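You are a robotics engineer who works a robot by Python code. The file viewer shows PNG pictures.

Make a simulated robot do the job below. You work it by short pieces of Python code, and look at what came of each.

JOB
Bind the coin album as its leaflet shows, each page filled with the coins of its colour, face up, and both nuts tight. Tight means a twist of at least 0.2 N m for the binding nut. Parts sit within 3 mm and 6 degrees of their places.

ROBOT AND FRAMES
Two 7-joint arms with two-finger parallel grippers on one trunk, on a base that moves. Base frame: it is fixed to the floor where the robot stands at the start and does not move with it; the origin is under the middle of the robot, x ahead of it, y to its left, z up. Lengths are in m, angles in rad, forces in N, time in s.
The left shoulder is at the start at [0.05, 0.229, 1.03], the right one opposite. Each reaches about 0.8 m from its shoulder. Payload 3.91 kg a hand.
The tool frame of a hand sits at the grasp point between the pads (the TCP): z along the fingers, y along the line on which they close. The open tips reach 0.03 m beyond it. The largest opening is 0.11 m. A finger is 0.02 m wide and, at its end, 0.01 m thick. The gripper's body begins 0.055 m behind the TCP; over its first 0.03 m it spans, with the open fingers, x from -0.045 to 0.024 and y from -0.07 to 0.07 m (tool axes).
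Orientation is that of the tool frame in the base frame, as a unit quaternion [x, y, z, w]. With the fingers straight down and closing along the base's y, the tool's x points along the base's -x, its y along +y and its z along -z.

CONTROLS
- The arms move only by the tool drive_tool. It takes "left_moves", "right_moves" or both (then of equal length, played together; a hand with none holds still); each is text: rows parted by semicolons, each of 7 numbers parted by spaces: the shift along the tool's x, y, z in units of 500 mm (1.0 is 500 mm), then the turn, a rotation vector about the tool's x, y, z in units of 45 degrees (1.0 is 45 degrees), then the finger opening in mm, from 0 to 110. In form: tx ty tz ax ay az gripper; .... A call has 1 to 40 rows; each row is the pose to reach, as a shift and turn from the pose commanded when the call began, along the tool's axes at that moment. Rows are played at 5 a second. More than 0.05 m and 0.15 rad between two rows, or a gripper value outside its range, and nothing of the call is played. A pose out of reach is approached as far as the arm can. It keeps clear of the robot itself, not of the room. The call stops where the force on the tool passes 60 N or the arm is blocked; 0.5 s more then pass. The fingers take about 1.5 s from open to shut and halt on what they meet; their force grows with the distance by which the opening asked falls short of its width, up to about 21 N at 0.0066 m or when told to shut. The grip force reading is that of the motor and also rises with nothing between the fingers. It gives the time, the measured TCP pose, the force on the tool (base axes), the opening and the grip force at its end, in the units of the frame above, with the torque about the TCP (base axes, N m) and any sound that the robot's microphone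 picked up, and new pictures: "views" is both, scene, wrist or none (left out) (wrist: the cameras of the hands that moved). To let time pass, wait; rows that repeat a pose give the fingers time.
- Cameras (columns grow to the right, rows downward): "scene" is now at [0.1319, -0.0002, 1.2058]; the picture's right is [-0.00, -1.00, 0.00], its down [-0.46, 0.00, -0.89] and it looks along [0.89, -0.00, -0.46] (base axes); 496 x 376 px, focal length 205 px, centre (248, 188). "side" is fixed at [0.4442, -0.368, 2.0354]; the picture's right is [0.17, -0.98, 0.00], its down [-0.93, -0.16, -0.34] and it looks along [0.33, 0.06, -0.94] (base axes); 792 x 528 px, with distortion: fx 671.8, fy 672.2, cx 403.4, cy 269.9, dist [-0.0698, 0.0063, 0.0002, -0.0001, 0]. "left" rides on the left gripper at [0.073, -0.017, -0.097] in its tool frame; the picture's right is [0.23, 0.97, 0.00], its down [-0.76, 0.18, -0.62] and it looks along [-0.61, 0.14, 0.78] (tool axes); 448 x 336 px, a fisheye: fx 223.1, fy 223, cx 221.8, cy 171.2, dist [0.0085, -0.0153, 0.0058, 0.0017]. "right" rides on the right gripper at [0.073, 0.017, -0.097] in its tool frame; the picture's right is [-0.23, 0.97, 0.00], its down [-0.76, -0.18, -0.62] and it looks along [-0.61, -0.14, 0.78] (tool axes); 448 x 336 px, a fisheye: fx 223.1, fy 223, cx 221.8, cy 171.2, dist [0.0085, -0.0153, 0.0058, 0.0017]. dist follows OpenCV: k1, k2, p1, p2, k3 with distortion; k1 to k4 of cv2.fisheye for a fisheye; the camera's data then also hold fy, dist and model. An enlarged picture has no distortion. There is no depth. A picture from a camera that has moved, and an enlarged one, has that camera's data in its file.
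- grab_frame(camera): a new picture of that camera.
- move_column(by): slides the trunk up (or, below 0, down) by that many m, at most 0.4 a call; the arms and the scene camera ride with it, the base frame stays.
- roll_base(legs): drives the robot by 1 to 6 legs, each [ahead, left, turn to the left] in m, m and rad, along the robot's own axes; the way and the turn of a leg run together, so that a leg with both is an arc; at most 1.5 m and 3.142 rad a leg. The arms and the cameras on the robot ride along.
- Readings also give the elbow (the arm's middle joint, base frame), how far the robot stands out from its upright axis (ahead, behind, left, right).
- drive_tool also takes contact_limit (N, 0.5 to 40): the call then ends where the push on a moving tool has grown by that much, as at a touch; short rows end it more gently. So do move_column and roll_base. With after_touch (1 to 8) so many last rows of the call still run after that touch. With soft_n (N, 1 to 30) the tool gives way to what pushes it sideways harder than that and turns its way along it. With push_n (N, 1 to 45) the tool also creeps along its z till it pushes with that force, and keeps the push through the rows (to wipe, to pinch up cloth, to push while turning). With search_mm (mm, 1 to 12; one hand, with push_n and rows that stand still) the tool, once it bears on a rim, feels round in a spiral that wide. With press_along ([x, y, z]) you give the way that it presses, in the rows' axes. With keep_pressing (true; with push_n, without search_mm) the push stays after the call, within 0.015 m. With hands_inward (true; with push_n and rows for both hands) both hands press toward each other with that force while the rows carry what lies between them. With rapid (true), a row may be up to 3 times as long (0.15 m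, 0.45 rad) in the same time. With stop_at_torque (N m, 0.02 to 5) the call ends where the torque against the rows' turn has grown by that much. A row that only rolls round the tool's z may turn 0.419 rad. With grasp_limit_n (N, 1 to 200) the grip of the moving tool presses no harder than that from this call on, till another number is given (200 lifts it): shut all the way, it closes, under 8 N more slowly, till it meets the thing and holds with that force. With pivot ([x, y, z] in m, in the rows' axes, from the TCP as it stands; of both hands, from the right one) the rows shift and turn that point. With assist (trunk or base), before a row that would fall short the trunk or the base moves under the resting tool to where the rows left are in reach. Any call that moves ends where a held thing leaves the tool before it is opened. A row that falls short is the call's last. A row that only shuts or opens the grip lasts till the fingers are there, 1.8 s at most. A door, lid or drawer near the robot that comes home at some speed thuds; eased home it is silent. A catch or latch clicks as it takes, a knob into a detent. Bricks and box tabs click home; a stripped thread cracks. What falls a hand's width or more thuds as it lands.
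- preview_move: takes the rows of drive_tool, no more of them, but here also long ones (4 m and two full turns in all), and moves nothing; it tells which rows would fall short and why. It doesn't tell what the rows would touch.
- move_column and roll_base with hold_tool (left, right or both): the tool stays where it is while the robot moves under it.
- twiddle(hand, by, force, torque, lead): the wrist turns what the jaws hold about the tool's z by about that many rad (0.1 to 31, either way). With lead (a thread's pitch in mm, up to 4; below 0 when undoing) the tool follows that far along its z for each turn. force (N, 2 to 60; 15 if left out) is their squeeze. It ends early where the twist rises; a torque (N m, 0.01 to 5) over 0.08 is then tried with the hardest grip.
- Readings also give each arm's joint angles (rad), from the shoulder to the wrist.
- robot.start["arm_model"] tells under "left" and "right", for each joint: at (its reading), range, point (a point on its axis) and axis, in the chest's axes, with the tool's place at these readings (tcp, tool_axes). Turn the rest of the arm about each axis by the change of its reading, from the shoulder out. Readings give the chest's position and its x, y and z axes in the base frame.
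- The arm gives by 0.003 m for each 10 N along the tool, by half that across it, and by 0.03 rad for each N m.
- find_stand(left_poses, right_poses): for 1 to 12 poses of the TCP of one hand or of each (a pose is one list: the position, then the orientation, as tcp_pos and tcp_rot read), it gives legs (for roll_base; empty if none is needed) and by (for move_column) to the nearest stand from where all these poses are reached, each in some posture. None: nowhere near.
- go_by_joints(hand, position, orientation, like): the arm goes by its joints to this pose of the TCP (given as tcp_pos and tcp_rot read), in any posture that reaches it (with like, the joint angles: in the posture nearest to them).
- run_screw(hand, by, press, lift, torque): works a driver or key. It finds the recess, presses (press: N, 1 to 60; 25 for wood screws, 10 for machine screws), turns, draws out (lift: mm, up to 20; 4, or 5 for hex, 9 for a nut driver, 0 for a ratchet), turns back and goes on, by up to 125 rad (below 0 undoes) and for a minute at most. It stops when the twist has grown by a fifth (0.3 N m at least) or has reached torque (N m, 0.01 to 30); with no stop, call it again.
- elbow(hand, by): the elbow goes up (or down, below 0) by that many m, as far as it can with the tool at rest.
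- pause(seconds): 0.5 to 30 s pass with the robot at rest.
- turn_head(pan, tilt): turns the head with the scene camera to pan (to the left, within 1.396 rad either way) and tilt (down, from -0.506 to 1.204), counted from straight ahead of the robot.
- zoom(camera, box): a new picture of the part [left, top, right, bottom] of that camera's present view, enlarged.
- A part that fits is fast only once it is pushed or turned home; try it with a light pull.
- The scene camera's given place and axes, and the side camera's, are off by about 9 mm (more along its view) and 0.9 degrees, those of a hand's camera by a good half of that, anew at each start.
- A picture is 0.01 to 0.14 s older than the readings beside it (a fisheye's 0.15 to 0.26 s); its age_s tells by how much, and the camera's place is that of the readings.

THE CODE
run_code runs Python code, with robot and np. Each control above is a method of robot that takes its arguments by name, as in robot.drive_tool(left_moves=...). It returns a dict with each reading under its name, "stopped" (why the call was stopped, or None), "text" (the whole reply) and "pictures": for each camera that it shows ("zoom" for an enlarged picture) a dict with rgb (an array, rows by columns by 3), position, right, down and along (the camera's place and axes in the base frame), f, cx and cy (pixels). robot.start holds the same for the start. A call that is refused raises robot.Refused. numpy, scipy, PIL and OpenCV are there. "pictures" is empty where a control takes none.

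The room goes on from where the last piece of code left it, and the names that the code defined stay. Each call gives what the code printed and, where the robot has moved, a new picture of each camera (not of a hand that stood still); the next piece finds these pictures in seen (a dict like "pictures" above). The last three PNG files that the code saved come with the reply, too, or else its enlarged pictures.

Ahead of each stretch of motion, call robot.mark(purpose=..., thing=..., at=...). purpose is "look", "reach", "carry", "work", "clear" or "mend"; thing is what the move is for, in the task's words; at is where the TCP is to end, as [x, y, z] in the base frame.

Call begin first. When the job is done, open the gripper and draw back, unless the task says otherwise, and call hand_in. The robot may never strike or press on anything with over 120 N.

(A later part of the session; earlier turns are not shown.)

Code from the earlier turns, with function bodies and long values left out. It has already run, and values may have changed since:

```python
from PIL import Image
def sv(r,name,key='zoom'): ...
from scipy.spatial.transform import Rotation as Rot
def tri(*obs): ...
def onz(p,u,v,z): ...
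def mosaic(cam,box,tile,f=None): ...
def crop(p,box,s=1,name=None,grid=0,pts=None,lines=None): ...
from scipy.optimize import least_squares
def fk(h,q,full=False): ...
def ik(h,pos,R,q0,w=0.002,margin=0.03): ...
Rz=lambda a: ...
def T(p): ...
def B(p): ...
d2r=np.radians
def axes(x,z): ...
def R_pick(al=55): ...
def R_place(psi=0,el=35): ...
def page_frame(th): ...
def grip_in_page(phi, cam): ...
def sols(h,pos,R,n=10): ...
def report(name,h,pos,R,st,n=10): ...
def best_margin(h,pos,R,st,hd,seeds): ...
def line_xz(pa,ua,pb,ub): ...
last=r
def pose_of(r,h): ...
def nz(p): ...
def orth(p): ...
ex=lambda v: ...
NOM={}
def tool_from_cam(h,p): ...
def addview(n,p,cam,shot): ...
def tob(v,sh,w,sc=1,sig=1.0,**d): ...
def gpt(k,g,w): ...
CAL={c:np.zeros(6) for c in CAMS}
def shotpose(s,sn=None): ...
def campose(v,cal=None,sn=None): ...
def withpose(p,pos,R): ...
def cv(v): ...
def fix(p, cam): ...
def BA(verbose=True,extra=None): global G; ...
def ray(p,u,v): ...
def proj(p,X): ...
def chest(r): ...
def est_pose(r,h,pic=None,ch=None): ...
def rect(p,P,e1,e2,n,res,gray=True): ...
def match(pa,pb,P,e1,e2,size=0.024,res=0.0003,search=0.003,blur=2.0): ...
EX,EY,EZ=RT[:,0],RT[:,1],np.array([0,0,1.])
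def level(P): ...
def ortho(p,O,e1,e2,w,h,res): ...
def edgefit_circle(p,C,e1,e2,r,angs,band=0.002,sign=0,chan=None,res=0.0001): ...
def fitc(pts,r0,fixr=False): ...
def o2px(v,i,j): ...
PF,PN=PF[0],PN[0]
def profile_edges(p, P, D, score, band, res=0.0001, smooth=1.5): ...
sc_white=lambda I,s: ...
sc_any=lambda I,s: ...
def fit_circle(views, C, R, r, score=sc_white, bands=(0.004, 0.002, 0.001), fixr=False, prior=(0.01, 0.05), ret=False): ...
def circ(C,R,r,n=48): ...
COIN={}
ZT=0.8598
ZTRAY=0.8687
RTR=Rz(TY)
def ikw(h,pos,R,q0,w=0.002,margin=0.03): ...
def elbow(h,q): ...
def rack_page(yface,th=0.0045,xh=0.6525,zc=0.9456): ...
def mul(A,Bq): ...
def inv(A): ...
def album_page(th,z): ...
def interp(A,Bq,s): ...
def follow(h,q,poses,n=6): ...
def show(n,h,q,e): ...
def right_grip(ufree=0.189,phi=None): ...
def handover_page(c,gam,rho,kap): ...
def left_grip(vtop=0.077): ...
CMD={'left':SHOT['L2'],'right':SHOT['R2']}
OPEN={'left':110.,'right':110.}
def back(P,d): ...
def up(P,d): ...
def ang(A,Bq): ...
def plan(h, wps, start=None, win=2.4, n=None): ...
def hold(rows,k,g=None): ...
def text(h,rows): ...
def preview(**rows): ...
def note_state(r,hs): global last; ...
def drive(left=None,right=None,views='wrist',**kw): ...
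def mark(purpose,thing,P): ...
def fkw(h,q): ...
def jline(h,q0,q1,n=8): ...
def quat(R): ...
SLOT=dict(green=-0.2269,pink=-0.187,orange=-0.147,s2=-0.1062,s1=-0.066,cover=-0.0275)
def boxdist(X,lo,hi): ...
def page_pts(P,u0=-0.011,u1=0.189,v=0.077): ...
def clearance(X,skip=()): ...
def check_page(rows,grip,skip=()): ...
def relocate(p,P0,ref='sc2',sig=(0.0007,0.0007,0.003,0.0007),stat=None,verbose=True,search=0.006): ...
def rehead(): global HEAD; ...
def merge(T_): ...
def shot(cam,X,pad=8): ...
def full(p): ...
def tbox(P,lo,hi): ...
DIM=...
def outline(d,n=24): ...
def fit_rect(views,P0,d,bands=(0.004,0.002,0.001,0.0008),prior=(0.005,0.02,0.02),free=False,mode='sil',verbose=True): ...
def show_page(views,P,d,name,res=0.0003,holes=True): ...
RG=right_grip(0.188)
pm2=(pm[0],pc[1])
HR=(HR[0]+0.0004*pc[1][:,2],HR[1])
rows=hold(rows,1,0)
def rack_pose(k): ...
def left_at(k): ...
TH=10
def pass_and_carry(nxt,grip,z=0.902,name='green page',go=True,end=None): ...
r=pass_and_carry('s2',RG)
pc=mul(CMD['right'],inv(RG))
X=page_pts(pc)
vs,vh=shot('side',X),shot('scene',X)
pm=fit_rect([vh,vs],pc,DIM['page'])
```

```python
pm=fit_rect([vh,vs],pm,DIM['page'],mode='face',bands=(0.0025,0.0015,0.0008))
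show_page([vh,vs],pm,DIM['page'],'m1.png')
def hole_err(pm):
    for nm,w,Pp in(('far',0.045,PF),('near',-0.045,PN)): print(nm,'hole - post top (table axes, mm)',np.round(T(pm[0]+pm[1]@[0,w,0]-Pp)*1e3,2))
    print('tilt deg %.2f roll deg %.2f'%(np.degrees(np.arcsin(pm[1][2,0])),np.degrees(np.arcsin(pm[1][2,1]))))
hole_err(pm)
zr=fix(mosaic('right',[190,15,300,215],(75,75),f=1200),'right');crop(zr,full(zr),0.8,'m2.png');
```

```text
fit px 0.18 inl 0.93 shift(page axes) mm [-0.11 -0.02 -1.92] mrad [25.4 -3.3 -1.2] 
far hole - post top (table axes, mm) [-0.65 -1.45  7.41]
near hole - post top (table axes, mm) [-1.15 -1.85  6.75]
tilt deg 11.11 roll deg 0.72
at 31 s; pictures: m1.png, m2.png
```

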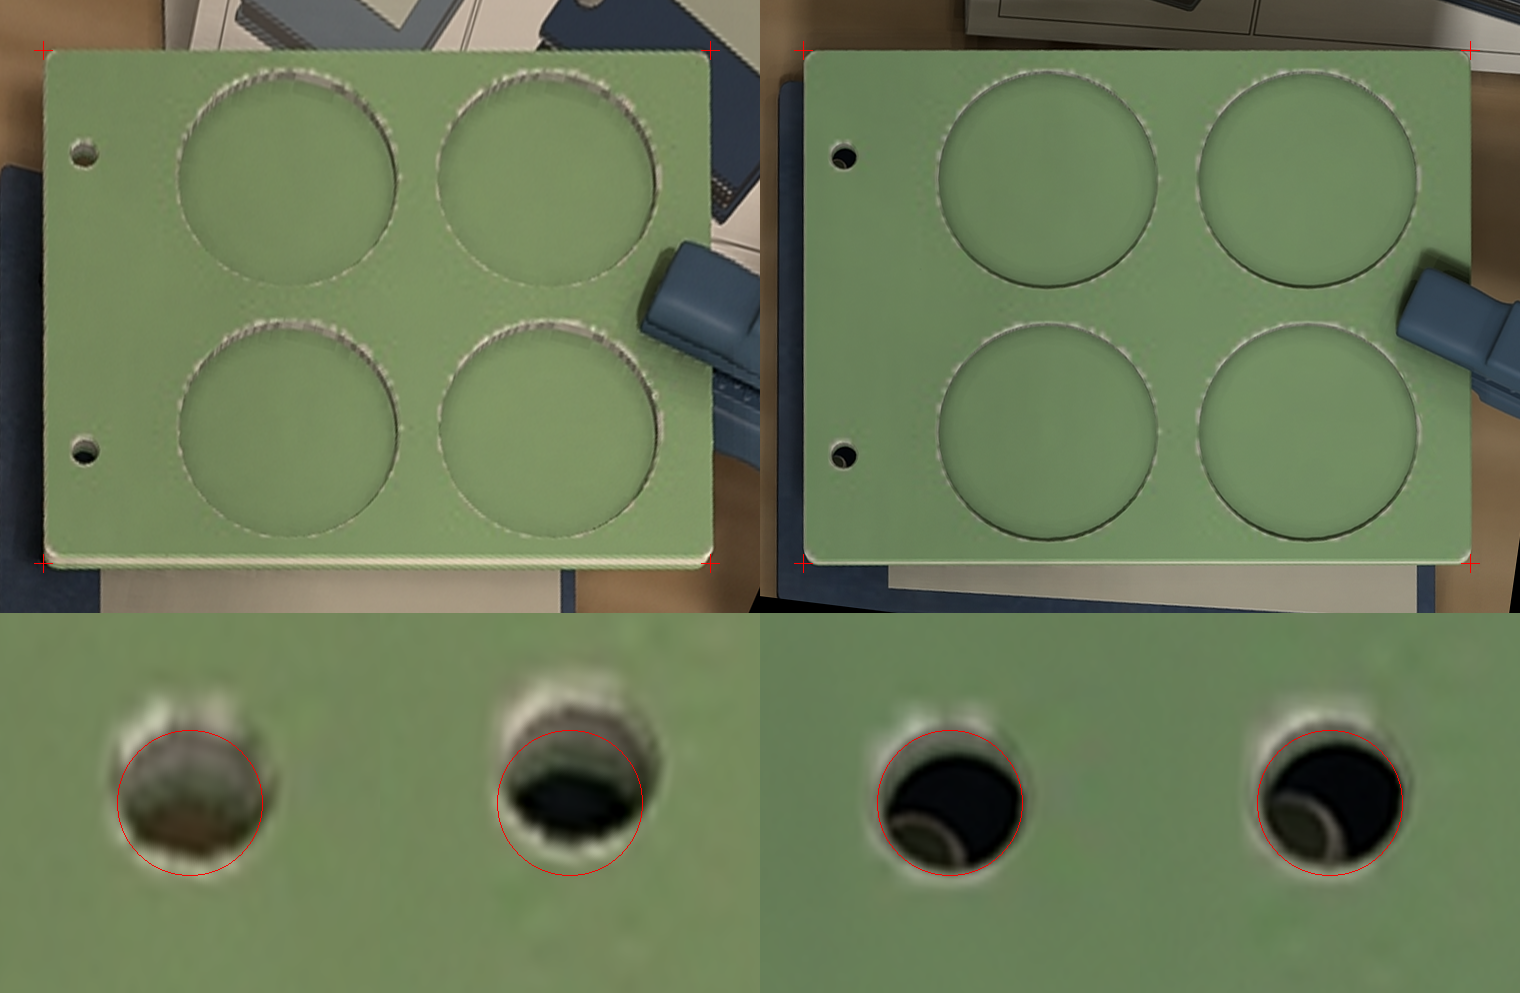

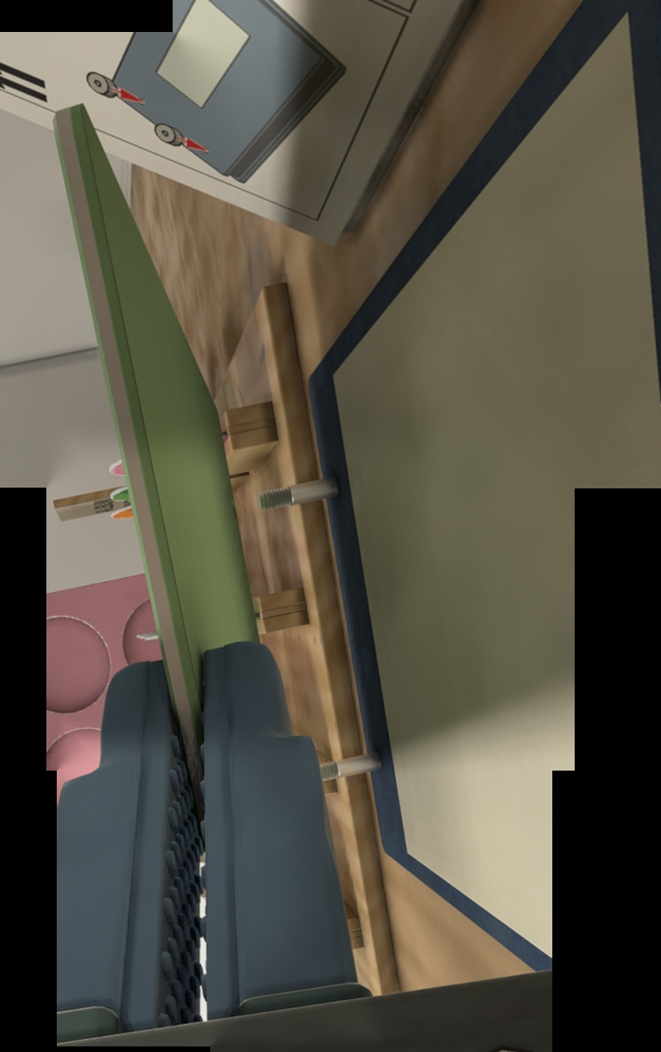

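```python
def hole_px(P,d,v,w,dx,dy,n=380):
    rs=0.02/n;return (v,*proj(v,P[0]+P[1]@[dx*rs,w-dy*rs,d['t']/2])[0])
for nm,w,Pp,a_,b_ in(('far',0.045,PF,(3,-14),(2,-5)),('near',-0.045,PN,(12,-34),(3,-13))):
    X_,e=tri(hole_px(pm,DIM['page'],vh,w,*a_),hole_px(pm,DIM['page'],vs,w,*b_));print(nm,np.round(T(X_-pm[1][:,2]*0.002-Pp)*1e3,2),e)
def fit_page(views,P0,d,bands=(0.003,0.0015,0.0008,0.0008),prior=(0.005,0.02,0.02),rh=0.004,pockets=False,verbose=True,holes=True):
    P=P0
    for it,band in enumerate(bands):
        data=[]
        for p in views:
            o=np.array(p['position']);oc=(o-P[0])@P[1];Pm,Nm=outline(d);Pm[:,2]=d['t']/2;wt=np.full(len(Pm),0.5)
            cs=([(0,0.045,rh,1.0),(0,-0.045,rh,1.0)] if holes and it>0 else [])+([(u,w,0.03275,0.5) for u in(0.0613,0.1393) for w in(-0.038,0.038)] if pockets and it>0 else [])
            for u,w,rr,ww in cs:
                a0=np.arctan2(oc[1]-w,oc[0]-u);an=a0+np.linspace(-1.3,1.3,15);D=np.stack([np.cos(an),np.sin(an),0*an],1)
                Pm=np.r_[Pm,np.array([u,w,d['t']/2-min(0.0004,d['t']/2)])+rr*D];Nm=np.r_[Nm,-D];wt=np.r_[wt,np.full(len(an),ww)]
            vd=oc-Pm;wall=(vd*Nm).sum(1)/np.abs(vd[:,2])*d['t']   # width of the side wall as seen
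            keep=wall<0.0012;Pm,Nm,wt,wall=Pm[keep],Nm[keep],wt[keep],wall[keep]
            Pm[wall>0,2]=0;wt[wall>0.0004]*=0.4
            Xw=P[0]+Pm@P[1].T;Nw=Nm@P[1].T
            E,st=profile_edges(p,Xw,Nw,sc_any,band);m=st>0.15*np.percentile(st,60)
            dd=E-o;dist=np.linalg.norm(dd,axis=1);dd/=dist[:,None];nn=np.cross(dd,np.cross(P[1][:,2],Nw));nn/=np.linalg.norm(nn,axis=1)[:,None]
            data.append((o,nn[m],(wt*p['f']/dist)[m],Pm[m]))
        def f(x):
            Pp=(P[0]+x[:3],P[1]@ex(x[3:6]));out=[((Pp[0]+Q@Pp[1].T-o)*nn).sum(1)*w for o,nn,w,Q in data]
            rv=Rot.from_matrix(P0[1].T@Pp[1]).as_rotvec()
            return np.concatenate(out+[0.5*(Pp[0]-P0[0])/prior[0],0.5*rv/[prior[1],prior[1],prior[2]]])
        s=least_squares(f,np.zeros(6),loss='cauchy',f_scale=0.4,x_scale=[1e-3]*3+[1e-2]*3)
        P=(P[0]+s.x[:3],P[1]@ex(s.x[3:6]))
    e=np.abs(s.fun[:-6])
    if verbose: print('fit px %.2f inl %.2f'%(np.median(e),(e<0.6).mean()),'shift(page axes) mm',np.round((P[0]-P0[0])@P0[1]*1e3,2),'mrad',np.round(Rot.from_matrix(P0[1].T@P[1]).as_rotvec()*1e3,1))
    return P
for pk in(False,True):
    pm=fit_page([vh,vs],pc,DIM['page'],pockets=pk,prior=(0.005,0.008,0.02));hole_err(pm)
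show_page([vh,vs],pm,DIM['page'],'m1.png')
```

```text
far [-0.6  -1.47  7.97] [0.0, 0.0]
near [-1.06 -1.9   8.5 ] [0.0, 0.0]
fit px 0.09 inl 0.97 shift(page axes) mm [ 0.96 -0.88 -3.13] mrad [  0.4 -12.1   2.4]
far hole - post top (table axes, mm) [-0.62 -1.38  8.49]
near hole - post top (table axes, mm) [-1.14 -1.6   8.97]
tilt deg 10.70 roll deg -0.01
fit px 0.14 inl 0.94 shift(page axes) mm [ 0.89 -0.9  -3.17] mrad [  0.1 -13.3   2.3]
far hole - post top (table axes, mm) [-0.64 -1.33  8.43]
near hole - post top (table axes, mm) [-1.15 -1.54  8.92]
tilt deg 10.76 roll deg -0.02
at 31 s; pictures: m1.png
```

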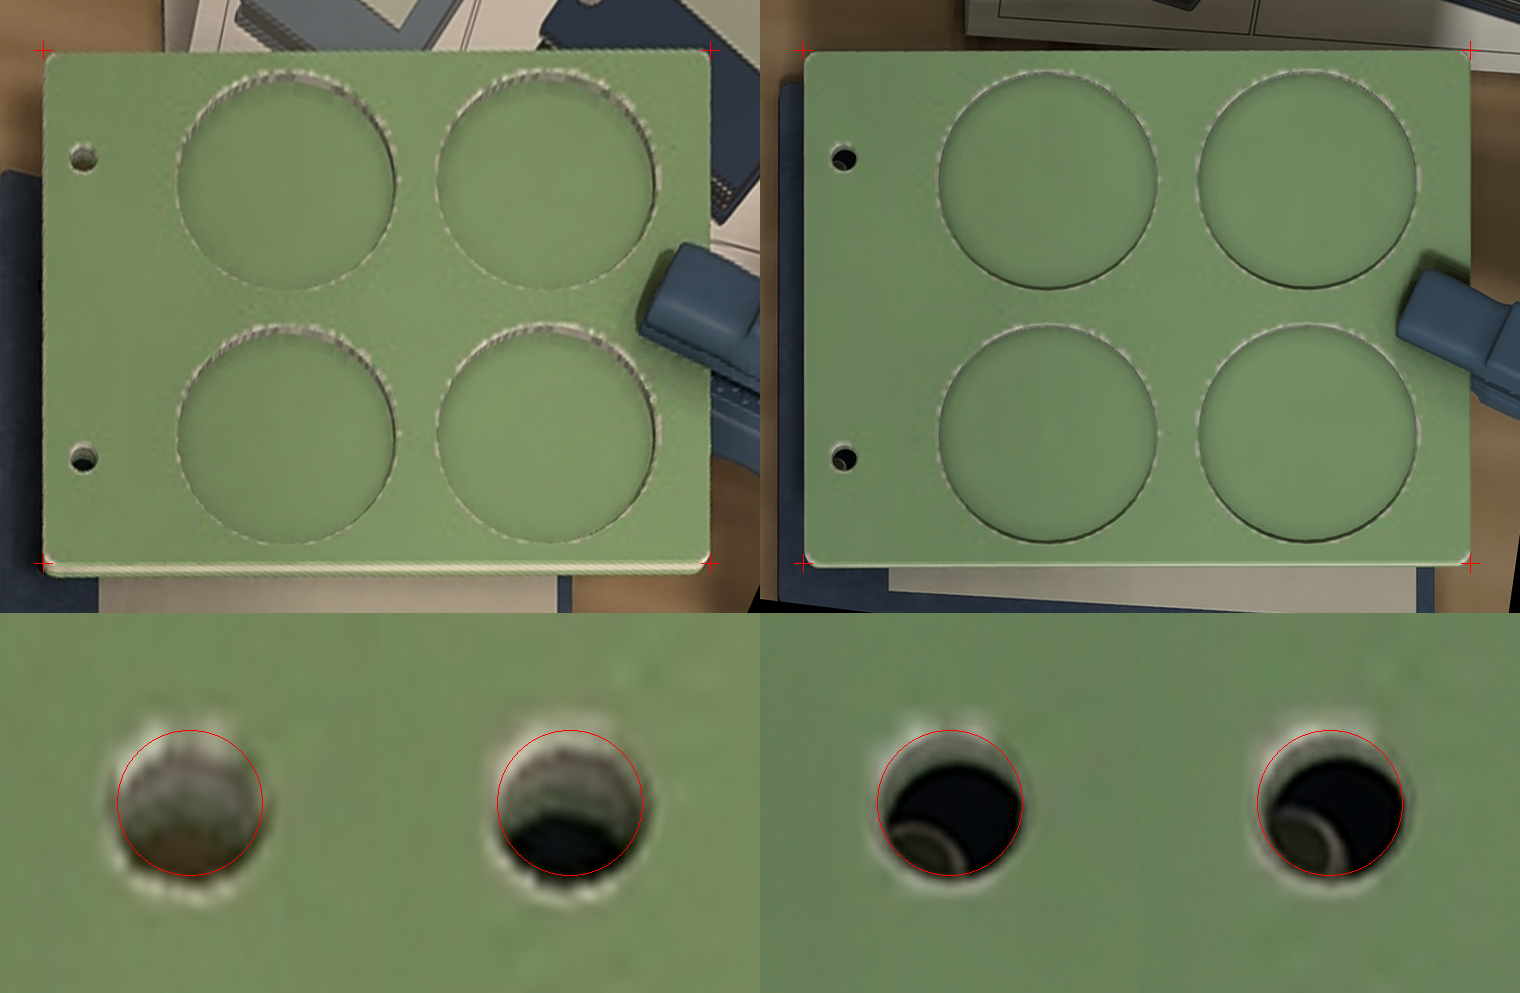

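```python
def lowest(P,w=0.004):
    c=[(x,y,z) for x in(-0.024,0.024) for y in(-0.0585,0.0585) for z in(-0.055,-0.099)]+[(x,y,0.03) for x in(-0.01,0.01) for y in(-w/2-0.0105,w/2+0.0105)]+[(x,y,0.002) for x in(-0.01,0.01) for y in(-w/2-0.014,w/2+0.014)]+[(x,y,-0.043) for x in(-0.012,0.012) for y in(-w/2-0.016,w/2+0.016)]+[(-0.045,y,-0.056) for y in(-0.016,0.016)]
    z=(P[0]+np.array(c)@P[1].T)[:,2]-ZT;return dict(body=round(z[:8].min(),4),tip=round(z[8:12].min(),4),fing=round(z[12:20].min(),4),box=round(z[20:].min(),4))
def thread(pm,zend,name,th=10.3,go=True,ztop=0.8935):
    grip=mul(inv(pm),CMD['right'])
    A=mul(album_page(th,ztop),grip);E_=mul(album_page(th,zend),grip)
    rows=plan('right',[(A,0,0.015),(E_,0,0.015)],win=1.5);print(len(rows),lowest(E_))
    if go:
        mark('carry',name,E_);r=drive(right=rows,contact_limit=5);return r,grip
r,grip=thread(pm,0.8825,'green page')
pc=mul(CMD['right'],inv(grip));X=page_pts(pc)
rehead();vs,vh=shot('side',X),shot('scene',X)
pm=fit_page([vh,vs],pc,DIM['page'],pockets=True,holes=False,prior=(0.005,0.008,0.02));hole_err(pm)
show_page([vh,vs],pm,DIM['page'],'m1.png')
```

```text
8 {'body': np.float64(0.0072), 'tip': np.float64(0.0408), 'fing': np.float64(0.0416), 'box': np.float64(0.0478)}
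right: at [ 0.7777 -0.7505  0.9192] off mm [ 0.3 -0.4  1.1] mrad [ 0.5 -3.2  3.3] F [ 0.1 -0.5  0. ] w 0.0036 grip 20.9 q [ 1.1   1.28 -1.65  1.19  0.22  1.05 -0.61] elbow [ 0.44 -0.92  1.1 ]
t 32.6 stopped None chest [0.2953, -0.3774, 1.1498] []
relocate 40 shift mm [-0.11  0.03  0.11] mrad [-0.   -0.01 -0.01] px 0.02
fit px 0.09 inl 0.96 shift(page axes) mm [-0.46  0.18  1.64] mrad [1.4 1.9 3. ]
far hole - post top (table axes, mm) [ 0.44  0.89 -6.52]
near hole - post top (table axes, mm) [-0.07  0.6  -6.13]
tilt deg 10.19 roll deg 0.05
at 33 s; pictures: scene, right, side, m1.png
```

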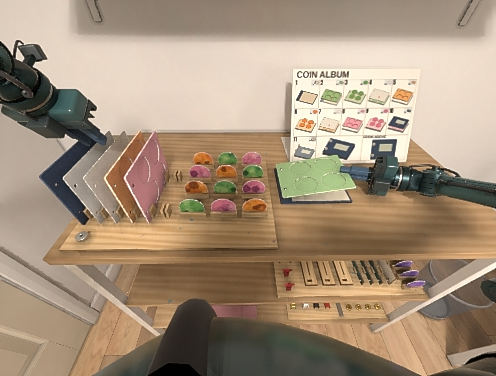

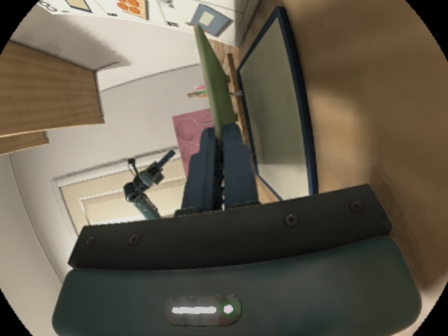

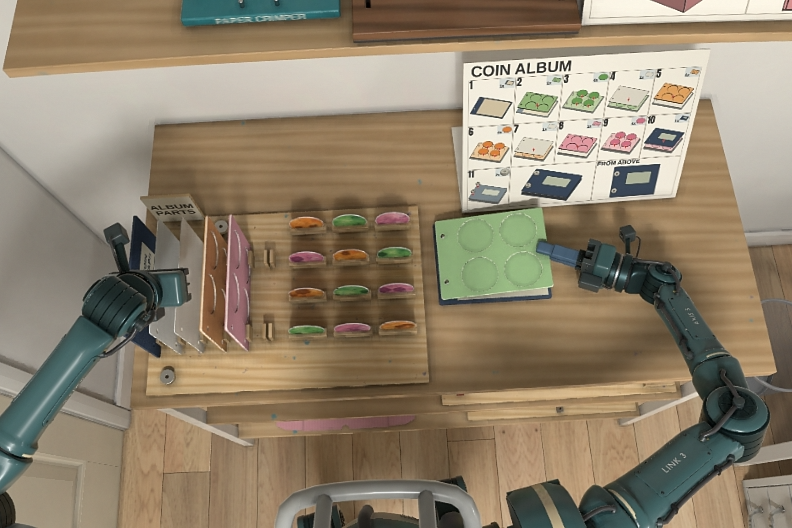

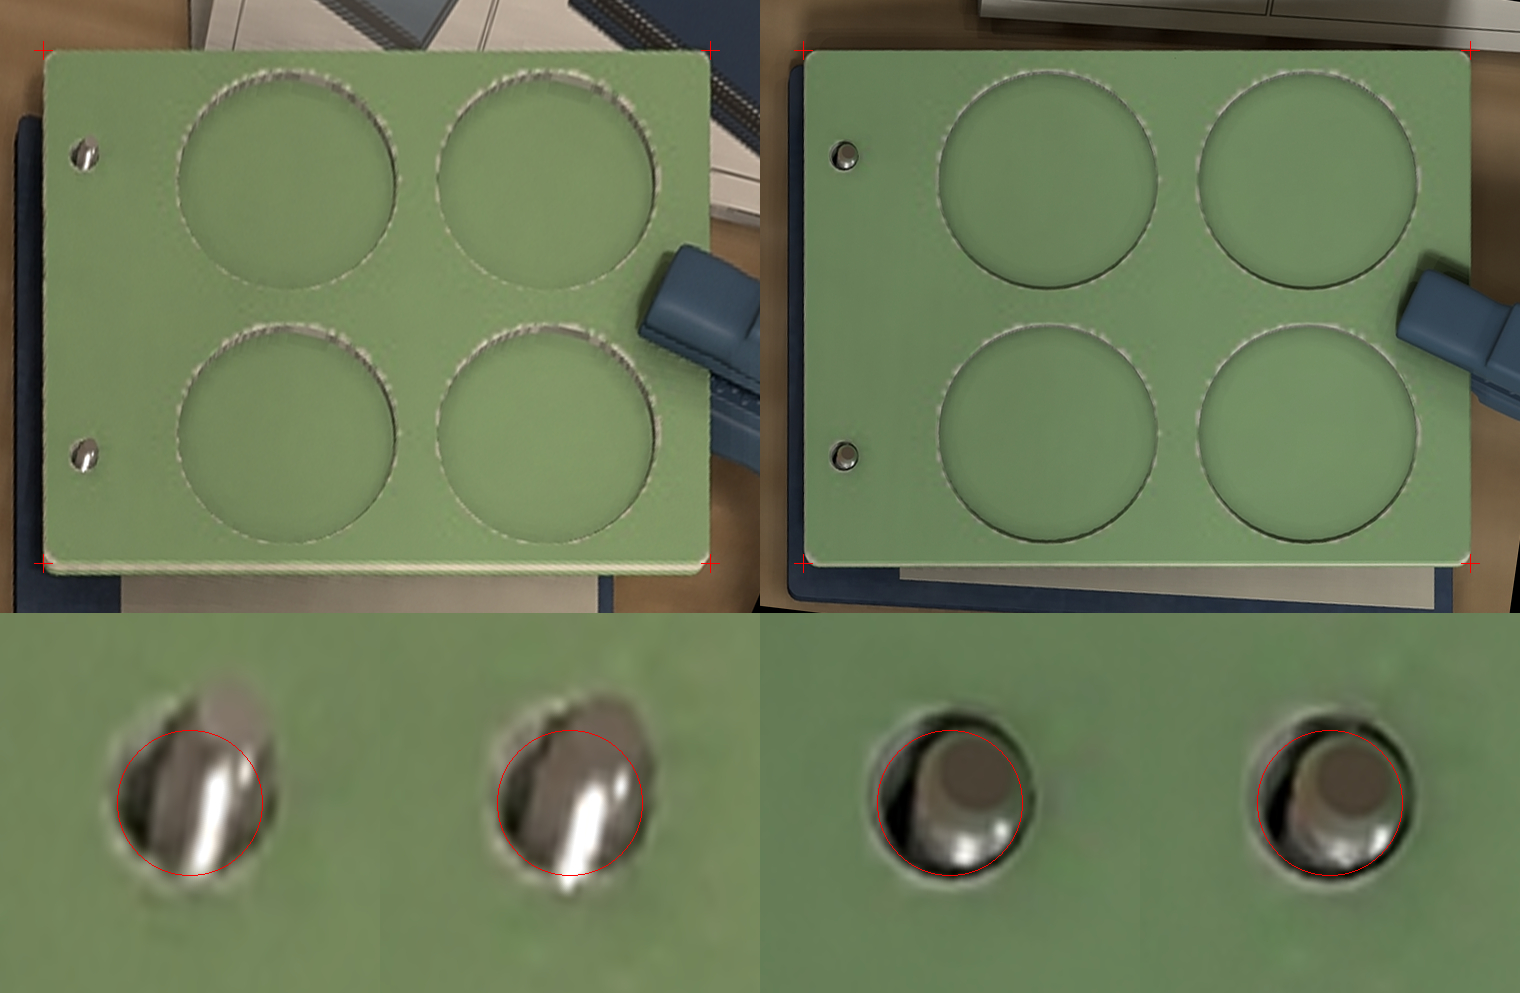

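```python
A=up(CMD['right'],-0.002)
print(lowest(A,0.070))
mark('clear','green page',A)
rows=[(interp(CMD['right'],A,min(1,(i+1)/4)),g) for i,g in enumerate(np.linspace(8,70,8))]
r=drive(right=rows)
sv(robot.zoom(camera='scene',box=[265,140,375,223]),'m1.png')
zr=fix(mosaic('right',[190,15,345,215],(112,112),f=900),'right');crop(zr,full(zr),0.9,'m2.png');
```

```text
{'body': np.float64(0.0052), 'tip': np.float64(0.0063), 'fing': np.float64(0.007), 'box': np.float64(0.0458)}
right: at [ 0.7779 -0.7508  0.9164] off mm [ 0.5 -0.8  0.3] mrad [-1.3  0.5  4.2] F [ 0.9 -1.  -0.2] w 0.0694 grip 0.0 q [ 1.1   1.27 -1.65  1.18  0.22  1.05 -0.61] elbow [ 0.44 -0.92  1.1 ]
t 36.0 stopped None chest [0.2954, -0.3774, 1.1498] []
at 36 s; pictures: scene, right, side, m1.png, m2.png
```

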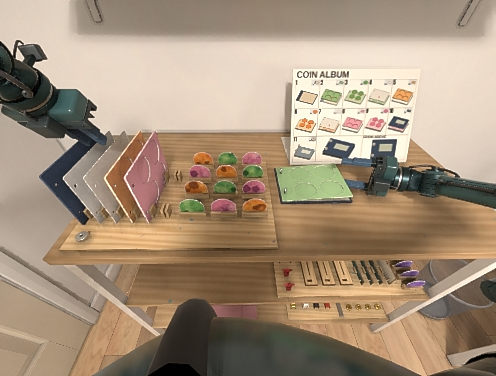

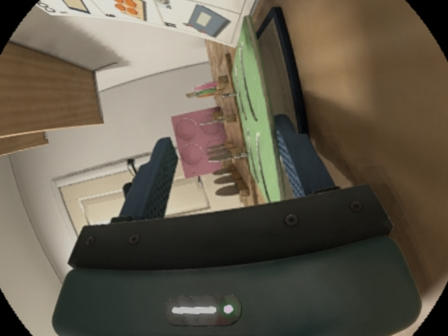

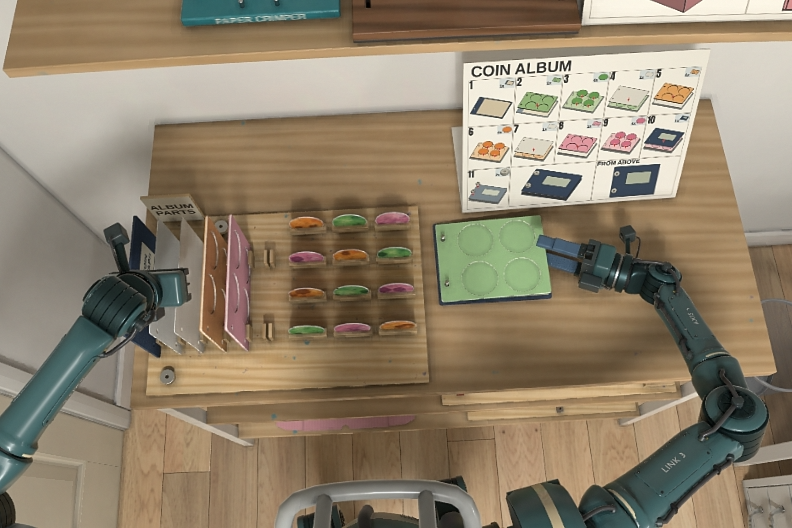

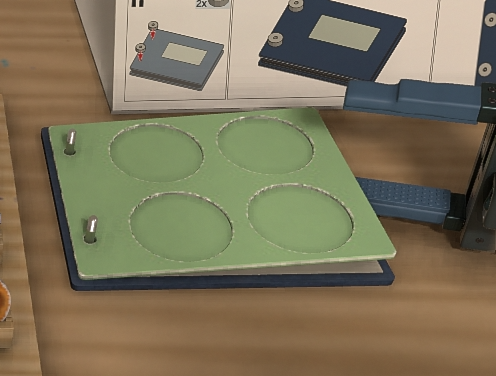

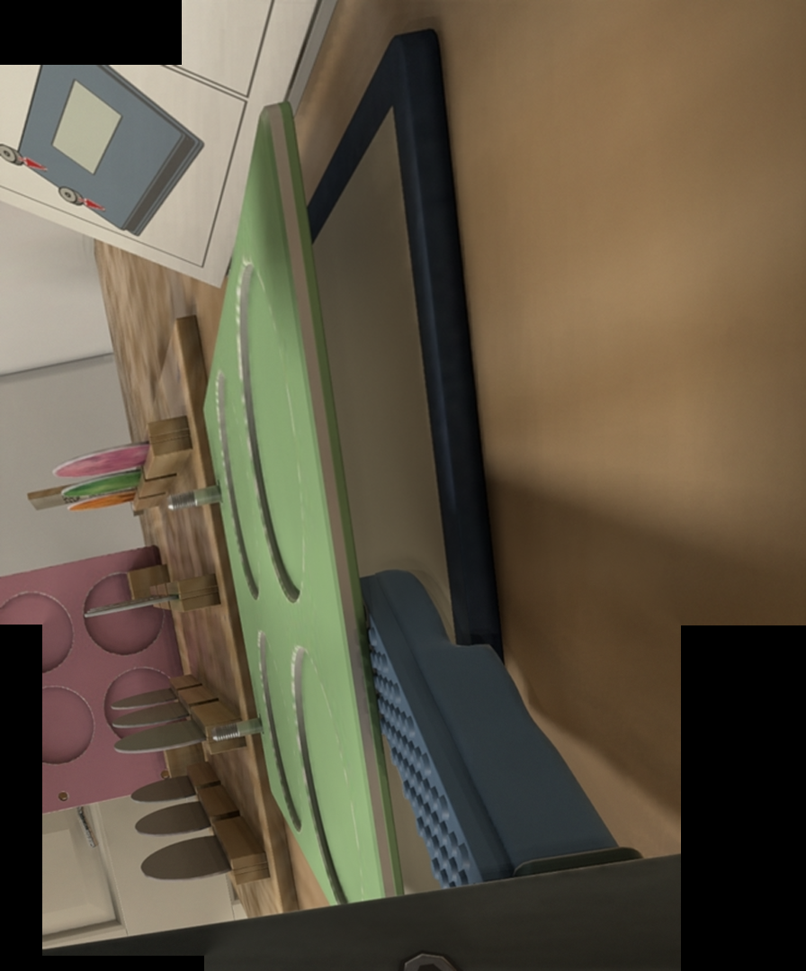

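```python
def onplane(p,u,v,P0,n): o,d=ray(p,u,v);return o+d*((P0-o)@n)/(d@n)
C=COIN[(0,1)][0];print('holder top',T(onplane(cv('sc2'),880+605/2,860+765/2,C,EX)),'front top',T(onz(cv('sc2'),880+605/2,860+790/2,0.887)),'front bottom',T(onz(cv('sc2'),880+605/2,860+843/2,ZTRAY)))
CT=0.002
CC={k:COIN[k][0]+RTR[:,0]*CT/2 for k in COIN}
cg=np.array([CC[k]@RTR for k in sorted(CC)]);print(cg)
GP=np.array([-0.005,0,0.026]);Rp=RTR@R_pick(55)
def pick_pose(k): return CC[k]-Rp@GP,Rp
COINS=set(CC)
def hand_pts(P,w):
    c=[(x,y,z) for x in(-0.024,0.024) for y in np.linspace(-0.0585,0.0585,7) for z in(-0.055,-0.099)]+[(-0.045,y,z) for y in(-0.016,0.016) for z in(-0.056,-0.1)]
    cam=[NOM['right'][0]+NOM['right'][1]@np.array([a_,b_,c_]) for a_ in(-.014,.014) for b_ in(-.014,.014) for c_ in(-0.03,0)]
    wr=[(0.05*np.cos(t),0.05*np.sin(t),z) for t in np.linspace(0,6.28,8) for z in(-0.13,-0.19,-0.24)]
    fin=[(x,s*(w/2+y),z) for x in(-0.01,0.01) for s in(-1,1) for y,z in((0,0.03),(0.0105,0.03),(0.014,0.002),(0.016,-0.045))]
    f=lambda L:P[0]+np.array(L)@P[1].T
    return f(c+cam+wr),f(fin)
def check_hand(rows):
    ob={};of={}
    for P,g in rows:
        b_,f_=hand_pts(P,g/1000)
        for k,v in clearance(b_).items(): ob[k]=min(ob.get(k,9),round(float(v),3))
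        for k,v in clearance(f_).items(): of[k]=min(of.get(k,9),round(float(v),3))
    keep=lambda d:{k:v for k,v in d.items() if v<0.06}
    return 'body',keep(ob),'fingers',keep(of)
def qnow(h): return np.array(last[h+'_joint angles'])
def simq(h,rows,q=None):
    q=qnow(h) if q is None else q;Q=[]
    for P,g in rows: q,e=ikw(h,*P,q,w=0.004);Q.append(np.r_[q,e])
    return np.array(Q)
CHP,CHR=chest(last)
def leave_page_to_coin(k):
    A=CMD['right'];u0=album_page(0,0.9)[1][:,0]
    W1=(A[0]+0.028*u0,A[1]);W2=(A[0]+0.045*u0+[0,0,0.05],A[1])
    G_=pick_pose(k);pre=up(back(G_,0.05),0.015)
    q1,e=ikw('right',*W2,qnow('right'));q2,e2=ikw('right',*pre,[1.75,0.3,-1.85,1.6,-2.0,1.3,-1.5]);print(np.round(q1,2),np.round(q2,2),e2)
    n=6;mid=[]
    for i in range(1,n):
        s=i/n;q=q1+(q2-q1)*s;R=fkw('right',q)[1]
        tip=(W2[0]+0.03*W2[1][:,2])*(1-s)+(pre[0]+0.03*pre[1][:,2])*s+np.array([0,0,0.045*np.sin(np.pi*s)**0.7])
        mid.append((tip-0.03*R[:,2],R))
    return plan('right',[(W1,None,0.05),(W2,69,0.15)]+[(m,69,0.22) for m in mid]+[(pre,69,0.2),(back(G_,0.035),69,0.1),(G_,69,0.06)]),G_
rows,G_=leave_page_to_coin((2,2))
print(len(rows),check_hand(rows),preview(right=rows));print(np.round(simq('right',rows)[::3],2))
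```

```text
holder top [ 0.6636 -0.3816  0.8856] front top [ 0.6554 -0.3822  0.887 ] front bottom [ 0.656  -0.3808  0.8687]
[[ 0.6677 -0.2973  0.9003]
 [ 0.6677 -0.3774  0.8999]
 [ 0.6678 -0.4574  0.8998]
 [ 0.7357 -0.2973  0.9003]
 [ 0.7358 -0.3773  0.9003]
 [ 0.7359 -0.4575  0.9001]
 [ 0.8037 -0.2973  0.9002]
 [ 0.8038 -0.3773  0.9003]
 [ 0.8037 -0.4575  0.9004]
 [ 0.8719 -0.2973  0.9003]
 [ 0.8718 -0.3772  0.9002]
 [ 0.8719 -0.4573  0.9002]]
[ 1.19  1.35 -1.63  1.13  0.13  1.16 -0.47] [ 1.8   0.55 -1.91  1.84 -2.07  1.28 -1.53] 8.530642256406132e-06
40 ('body', {'coins': 0.008, 'table': 0.005}, 'fingers', {'coins': 0.0, 'table': 0.006}) every row is in reach
[[ 1.1   1.27 -1.65  1.18  0.22  1.06 -0.61  0.  ]
 [ 1.11  1.28 -1.65  1.11  0.2   1.13 -0.58  0.  ]
 [ 1.25  1.3  -1.63  1.09  0.01  1.23 -0.48  0.  ]
 [ 1.41  1.17 -1.65  0.98 -0.26  1.43 -0.55  0.  ]
 [ 1.53  1.03 -1.66  0.91 -0.47  1.57 -0.72  0.  ]
 [ 1.62  0.91 -1.69  0.91 -0.66  1.64 -0.91  0.  ]
 [ 1.69  0.82 -1.71  0.99 -0.84  1.64 -1.1   0.  ]
 [ 1.75  0.76 -1.74  1.13 -1.01  1.59 -1.26  0.  ]
 [ 1.8   0.71 -1.76  1.3  -1.2   1.51 -1.39  0.  ]
 [ 1.84  0.66 -1.81  1.49 -1.42  1.41 -1.47  0.  ]
 [ 1.86  0.61 -1.87  1.67 -1.68  1.32 -1.51  0.  ]
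 [ 1.85  0.55 -1.96  1.81 -1.99  1.24 -1.51  0.  ]
 [ 1.77  0.51 -2.01  1.76 -2.12  1.17 -1.5   0.  ]
 [ 1.73  0.49 -2.02  1.7  -2.14  1.13 -1.51  0.  ]]
at 36 s; pictures: scene, side
```

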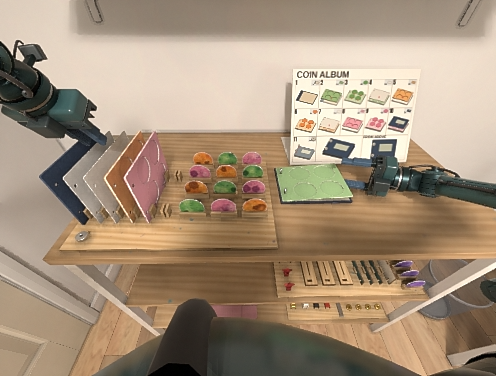

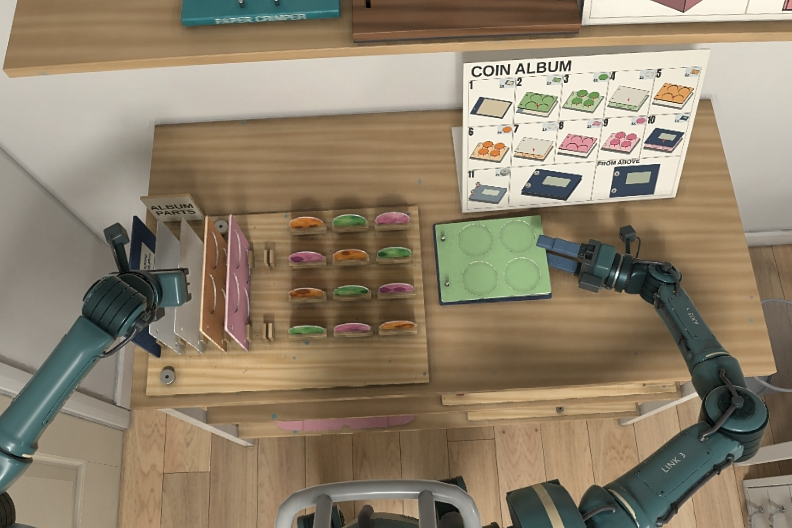

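```python
def slide_out(name):
    A=CMD['right'];u0=album_page(0,0.9)[1][:,0];W1=(A[0]+0.028*u0,A[1])
    mark('clear',name,W1);return plan('right',[(W1,None,0.05)],win=1.5)
def page_to_coin(k,stop=0.0):
    A=CMD['right'];u0=album_page(0,0.9)[1][:,0]
    W2=(A[0]+0.012*u0+[0,0,0.045],A[1])
    G_=pick_pose(k);pre=up(back(G_,0.055),0.01)
    q1,e=ikw('right',*W2,qnow('right'));q2,e2=ikw('right',*pre,[1.75,0.3,-1.85,1.6,-2.0,1.3,-1.5])
    n=6;mid=[]
    for i in range(1,n):
        s=i/n;q=q1+(q2-q1)*s;R=fkw('right',q)[1]
        tip=(W2[0]+0.03*W2[1][:,2])*(1-s)+(pre[0]+0.03*pre[1][:,2])*s+np.array([0,0,0.045*np.sin(np.pi*s)**0.7])
        mid.append((tip-0.03*R[:,2],R))
    w=[(W2,69,0.15)]+[(m,69,0.22) for m in mid]+[(pre,69,0.2),(back(G_,0.035),69,0.1),(back(G_,stop),69,0.06)]
    return plan('right',w),G_
r=drive(right=slide_out('green page'),views='none')
rows,G_=page_to_coin((2,2),0.02)
pv=preview(right=rows);print(len(rows),check_hand(rows),pv)
if pv.startswith('every'):
    mark('reach','green coin',G_);r=drive(right=rows)
zc=mosaic('right',[150,60,320,200],(112,112),f=900);crop(zc,full(zc),1.0,'m1.png')
sv(robot.zoom(camera='side',box=[428,205,560,315]),'m2.png');
```

```text
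right: at [ 0.7772 -0.7775  0.9168] off mm [-0.2  0.6  0.6] mrad [-1.7 -0.4  3.9] F [-0.8  0.3 -0.4] w 0.0694 grip 0.0 q [ 1.09  1.27 -1.64  1.09  0.21  1.14 -0.6 ] elbow [ 0.44 -0.92  1.1 ]
t 37.3 stopped None chest [0.2953, -0.3774, 1.1498] []
35 ('body', {'coins': 0.025, 'table': 0.013}, 'fingers', {'coins': 0.0, 'table': 0.014}) every row is in reach
right: at [ 0.7695 -0.4645  0.9359] off mm [ 0.2 -0.6  0.7] mrad [ 4. -0. -0.] F [ 0.2  0.1 -0.1] w 0.0694 grip 0.1 q [ 1.77  0.51 -2.01  1.76 -2.12  1.17 -1.5 ] elbow [ 0.59 -0.74  1.2 ]
t 44.6 stopped None chest [0.2953, -0.3774, 1.1498] []
at 45 s; pictures: scene, right, side, m1.png, m2.png
```

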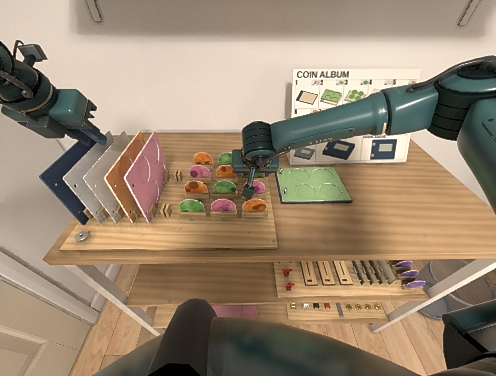

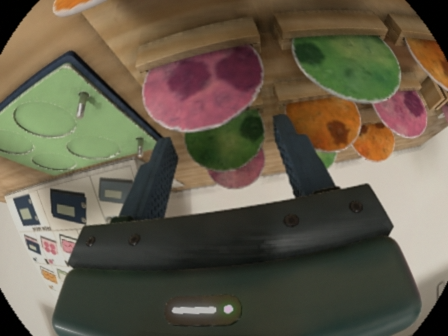

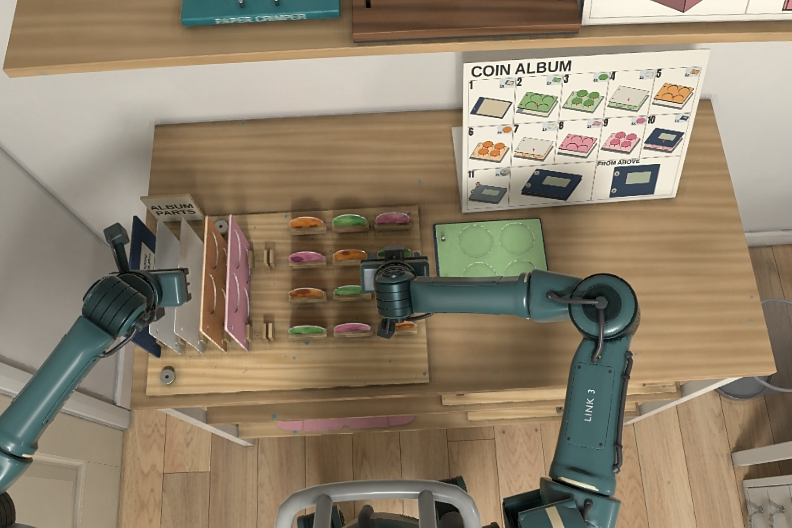

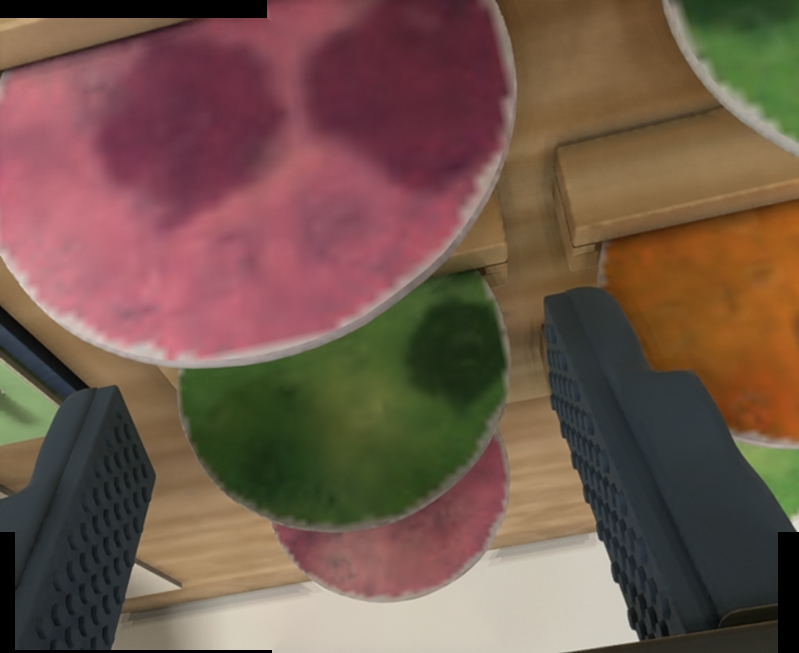

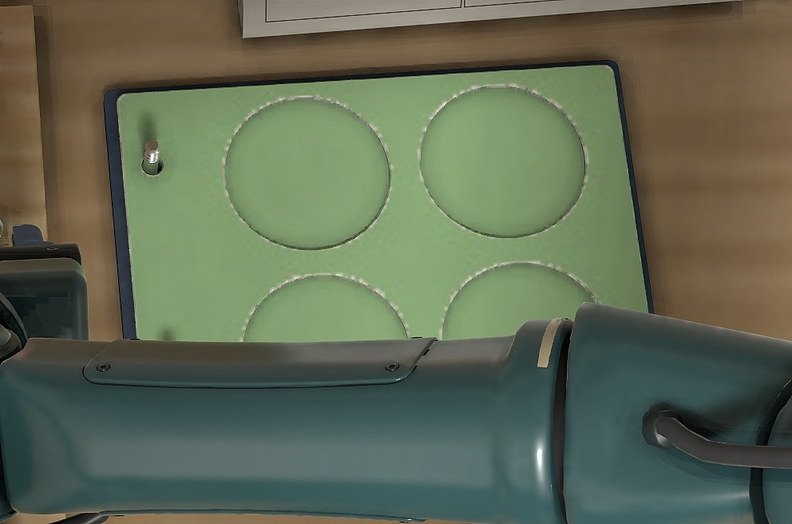

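```python
def campose_hand(h,P):
    e=CAL[h];pos,R=P[0]+P[1]@NOM[h][0],P[1]@NOM[h][1];return pos+R@e[:3],R@ex(e[3:])
def handpic(h,box,P=None,tile=112,f=900): return withpose(mosaic(h,box,(tile,tile),f=f),*campose_hand(h,P or CMD[h]))
Rc=np.stack([-RTR[:,1],EZ,-RTR[:,0]],1)
hp=handpic('right',[130,20,410,200])
L=[]
for k,a0,a1 in(((2,2),10,170),((1,2),0,180),((1,1),0,180),((2,1),60,120)):
    C0=CC[k]-RTR[:,0]*CT/2
    C,R,r_,e=fit_circle([(hp,d2r(np.linspace(a0,a1,60)))],C0,Rc,0.0308,fixr=True,prior=(0.005,0.002),bands=(0.003,0.002,0.001))
    print(k,np.round((C-C0)@RTR*1e3,2),round(e,2));L.append(proj(hp,circ(C,R,r_)))
crop(hp,full(hp),0.9,'m1.png',lines=L)
def flat_page(z): return album_page(0,z)
pf=flat_page(0.8668);X=page_pts(pf);rehead();vs,vh=shot('side',X),shot('scene',X)
pf=fit_page([vh,vs],pf,DIM['page'],pockets=True,holes=False,prior=(0.005,0.002,0.02));hole_err(pf)
show_page([vh,vs],pf,DIM['page'],'m2.png')
```

```text
(2, 2) [-0.03 -0.7  -0.5 ] 1.0
(1, 2) [ 0.25 -0.49 -1.16] 1.63
(1, 1) [-0.1  -0.78 -1.44] 0.97
(2, 1) [ 2.67  0.37 -2.42] 0.87
relocate 19 shift mm [-0.01 -0.04  0.02] mrad [0.07 0.01 0.  ] px 0.04
fit px 0.10 inl 0.97 shift(page axes) mm [0.81 0.38 0.05] mrad [-0.6  0.5  1.7]
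far hole - post top (table axes, mm) [  0.64  -0.73 -23.77]
near hole - post top (table axes, mm) [  0.12  -0.89 -23.24]
tilt deg -0.03 roll deg -0.04
at 45 s; pictures: m1.png, m2.png
```

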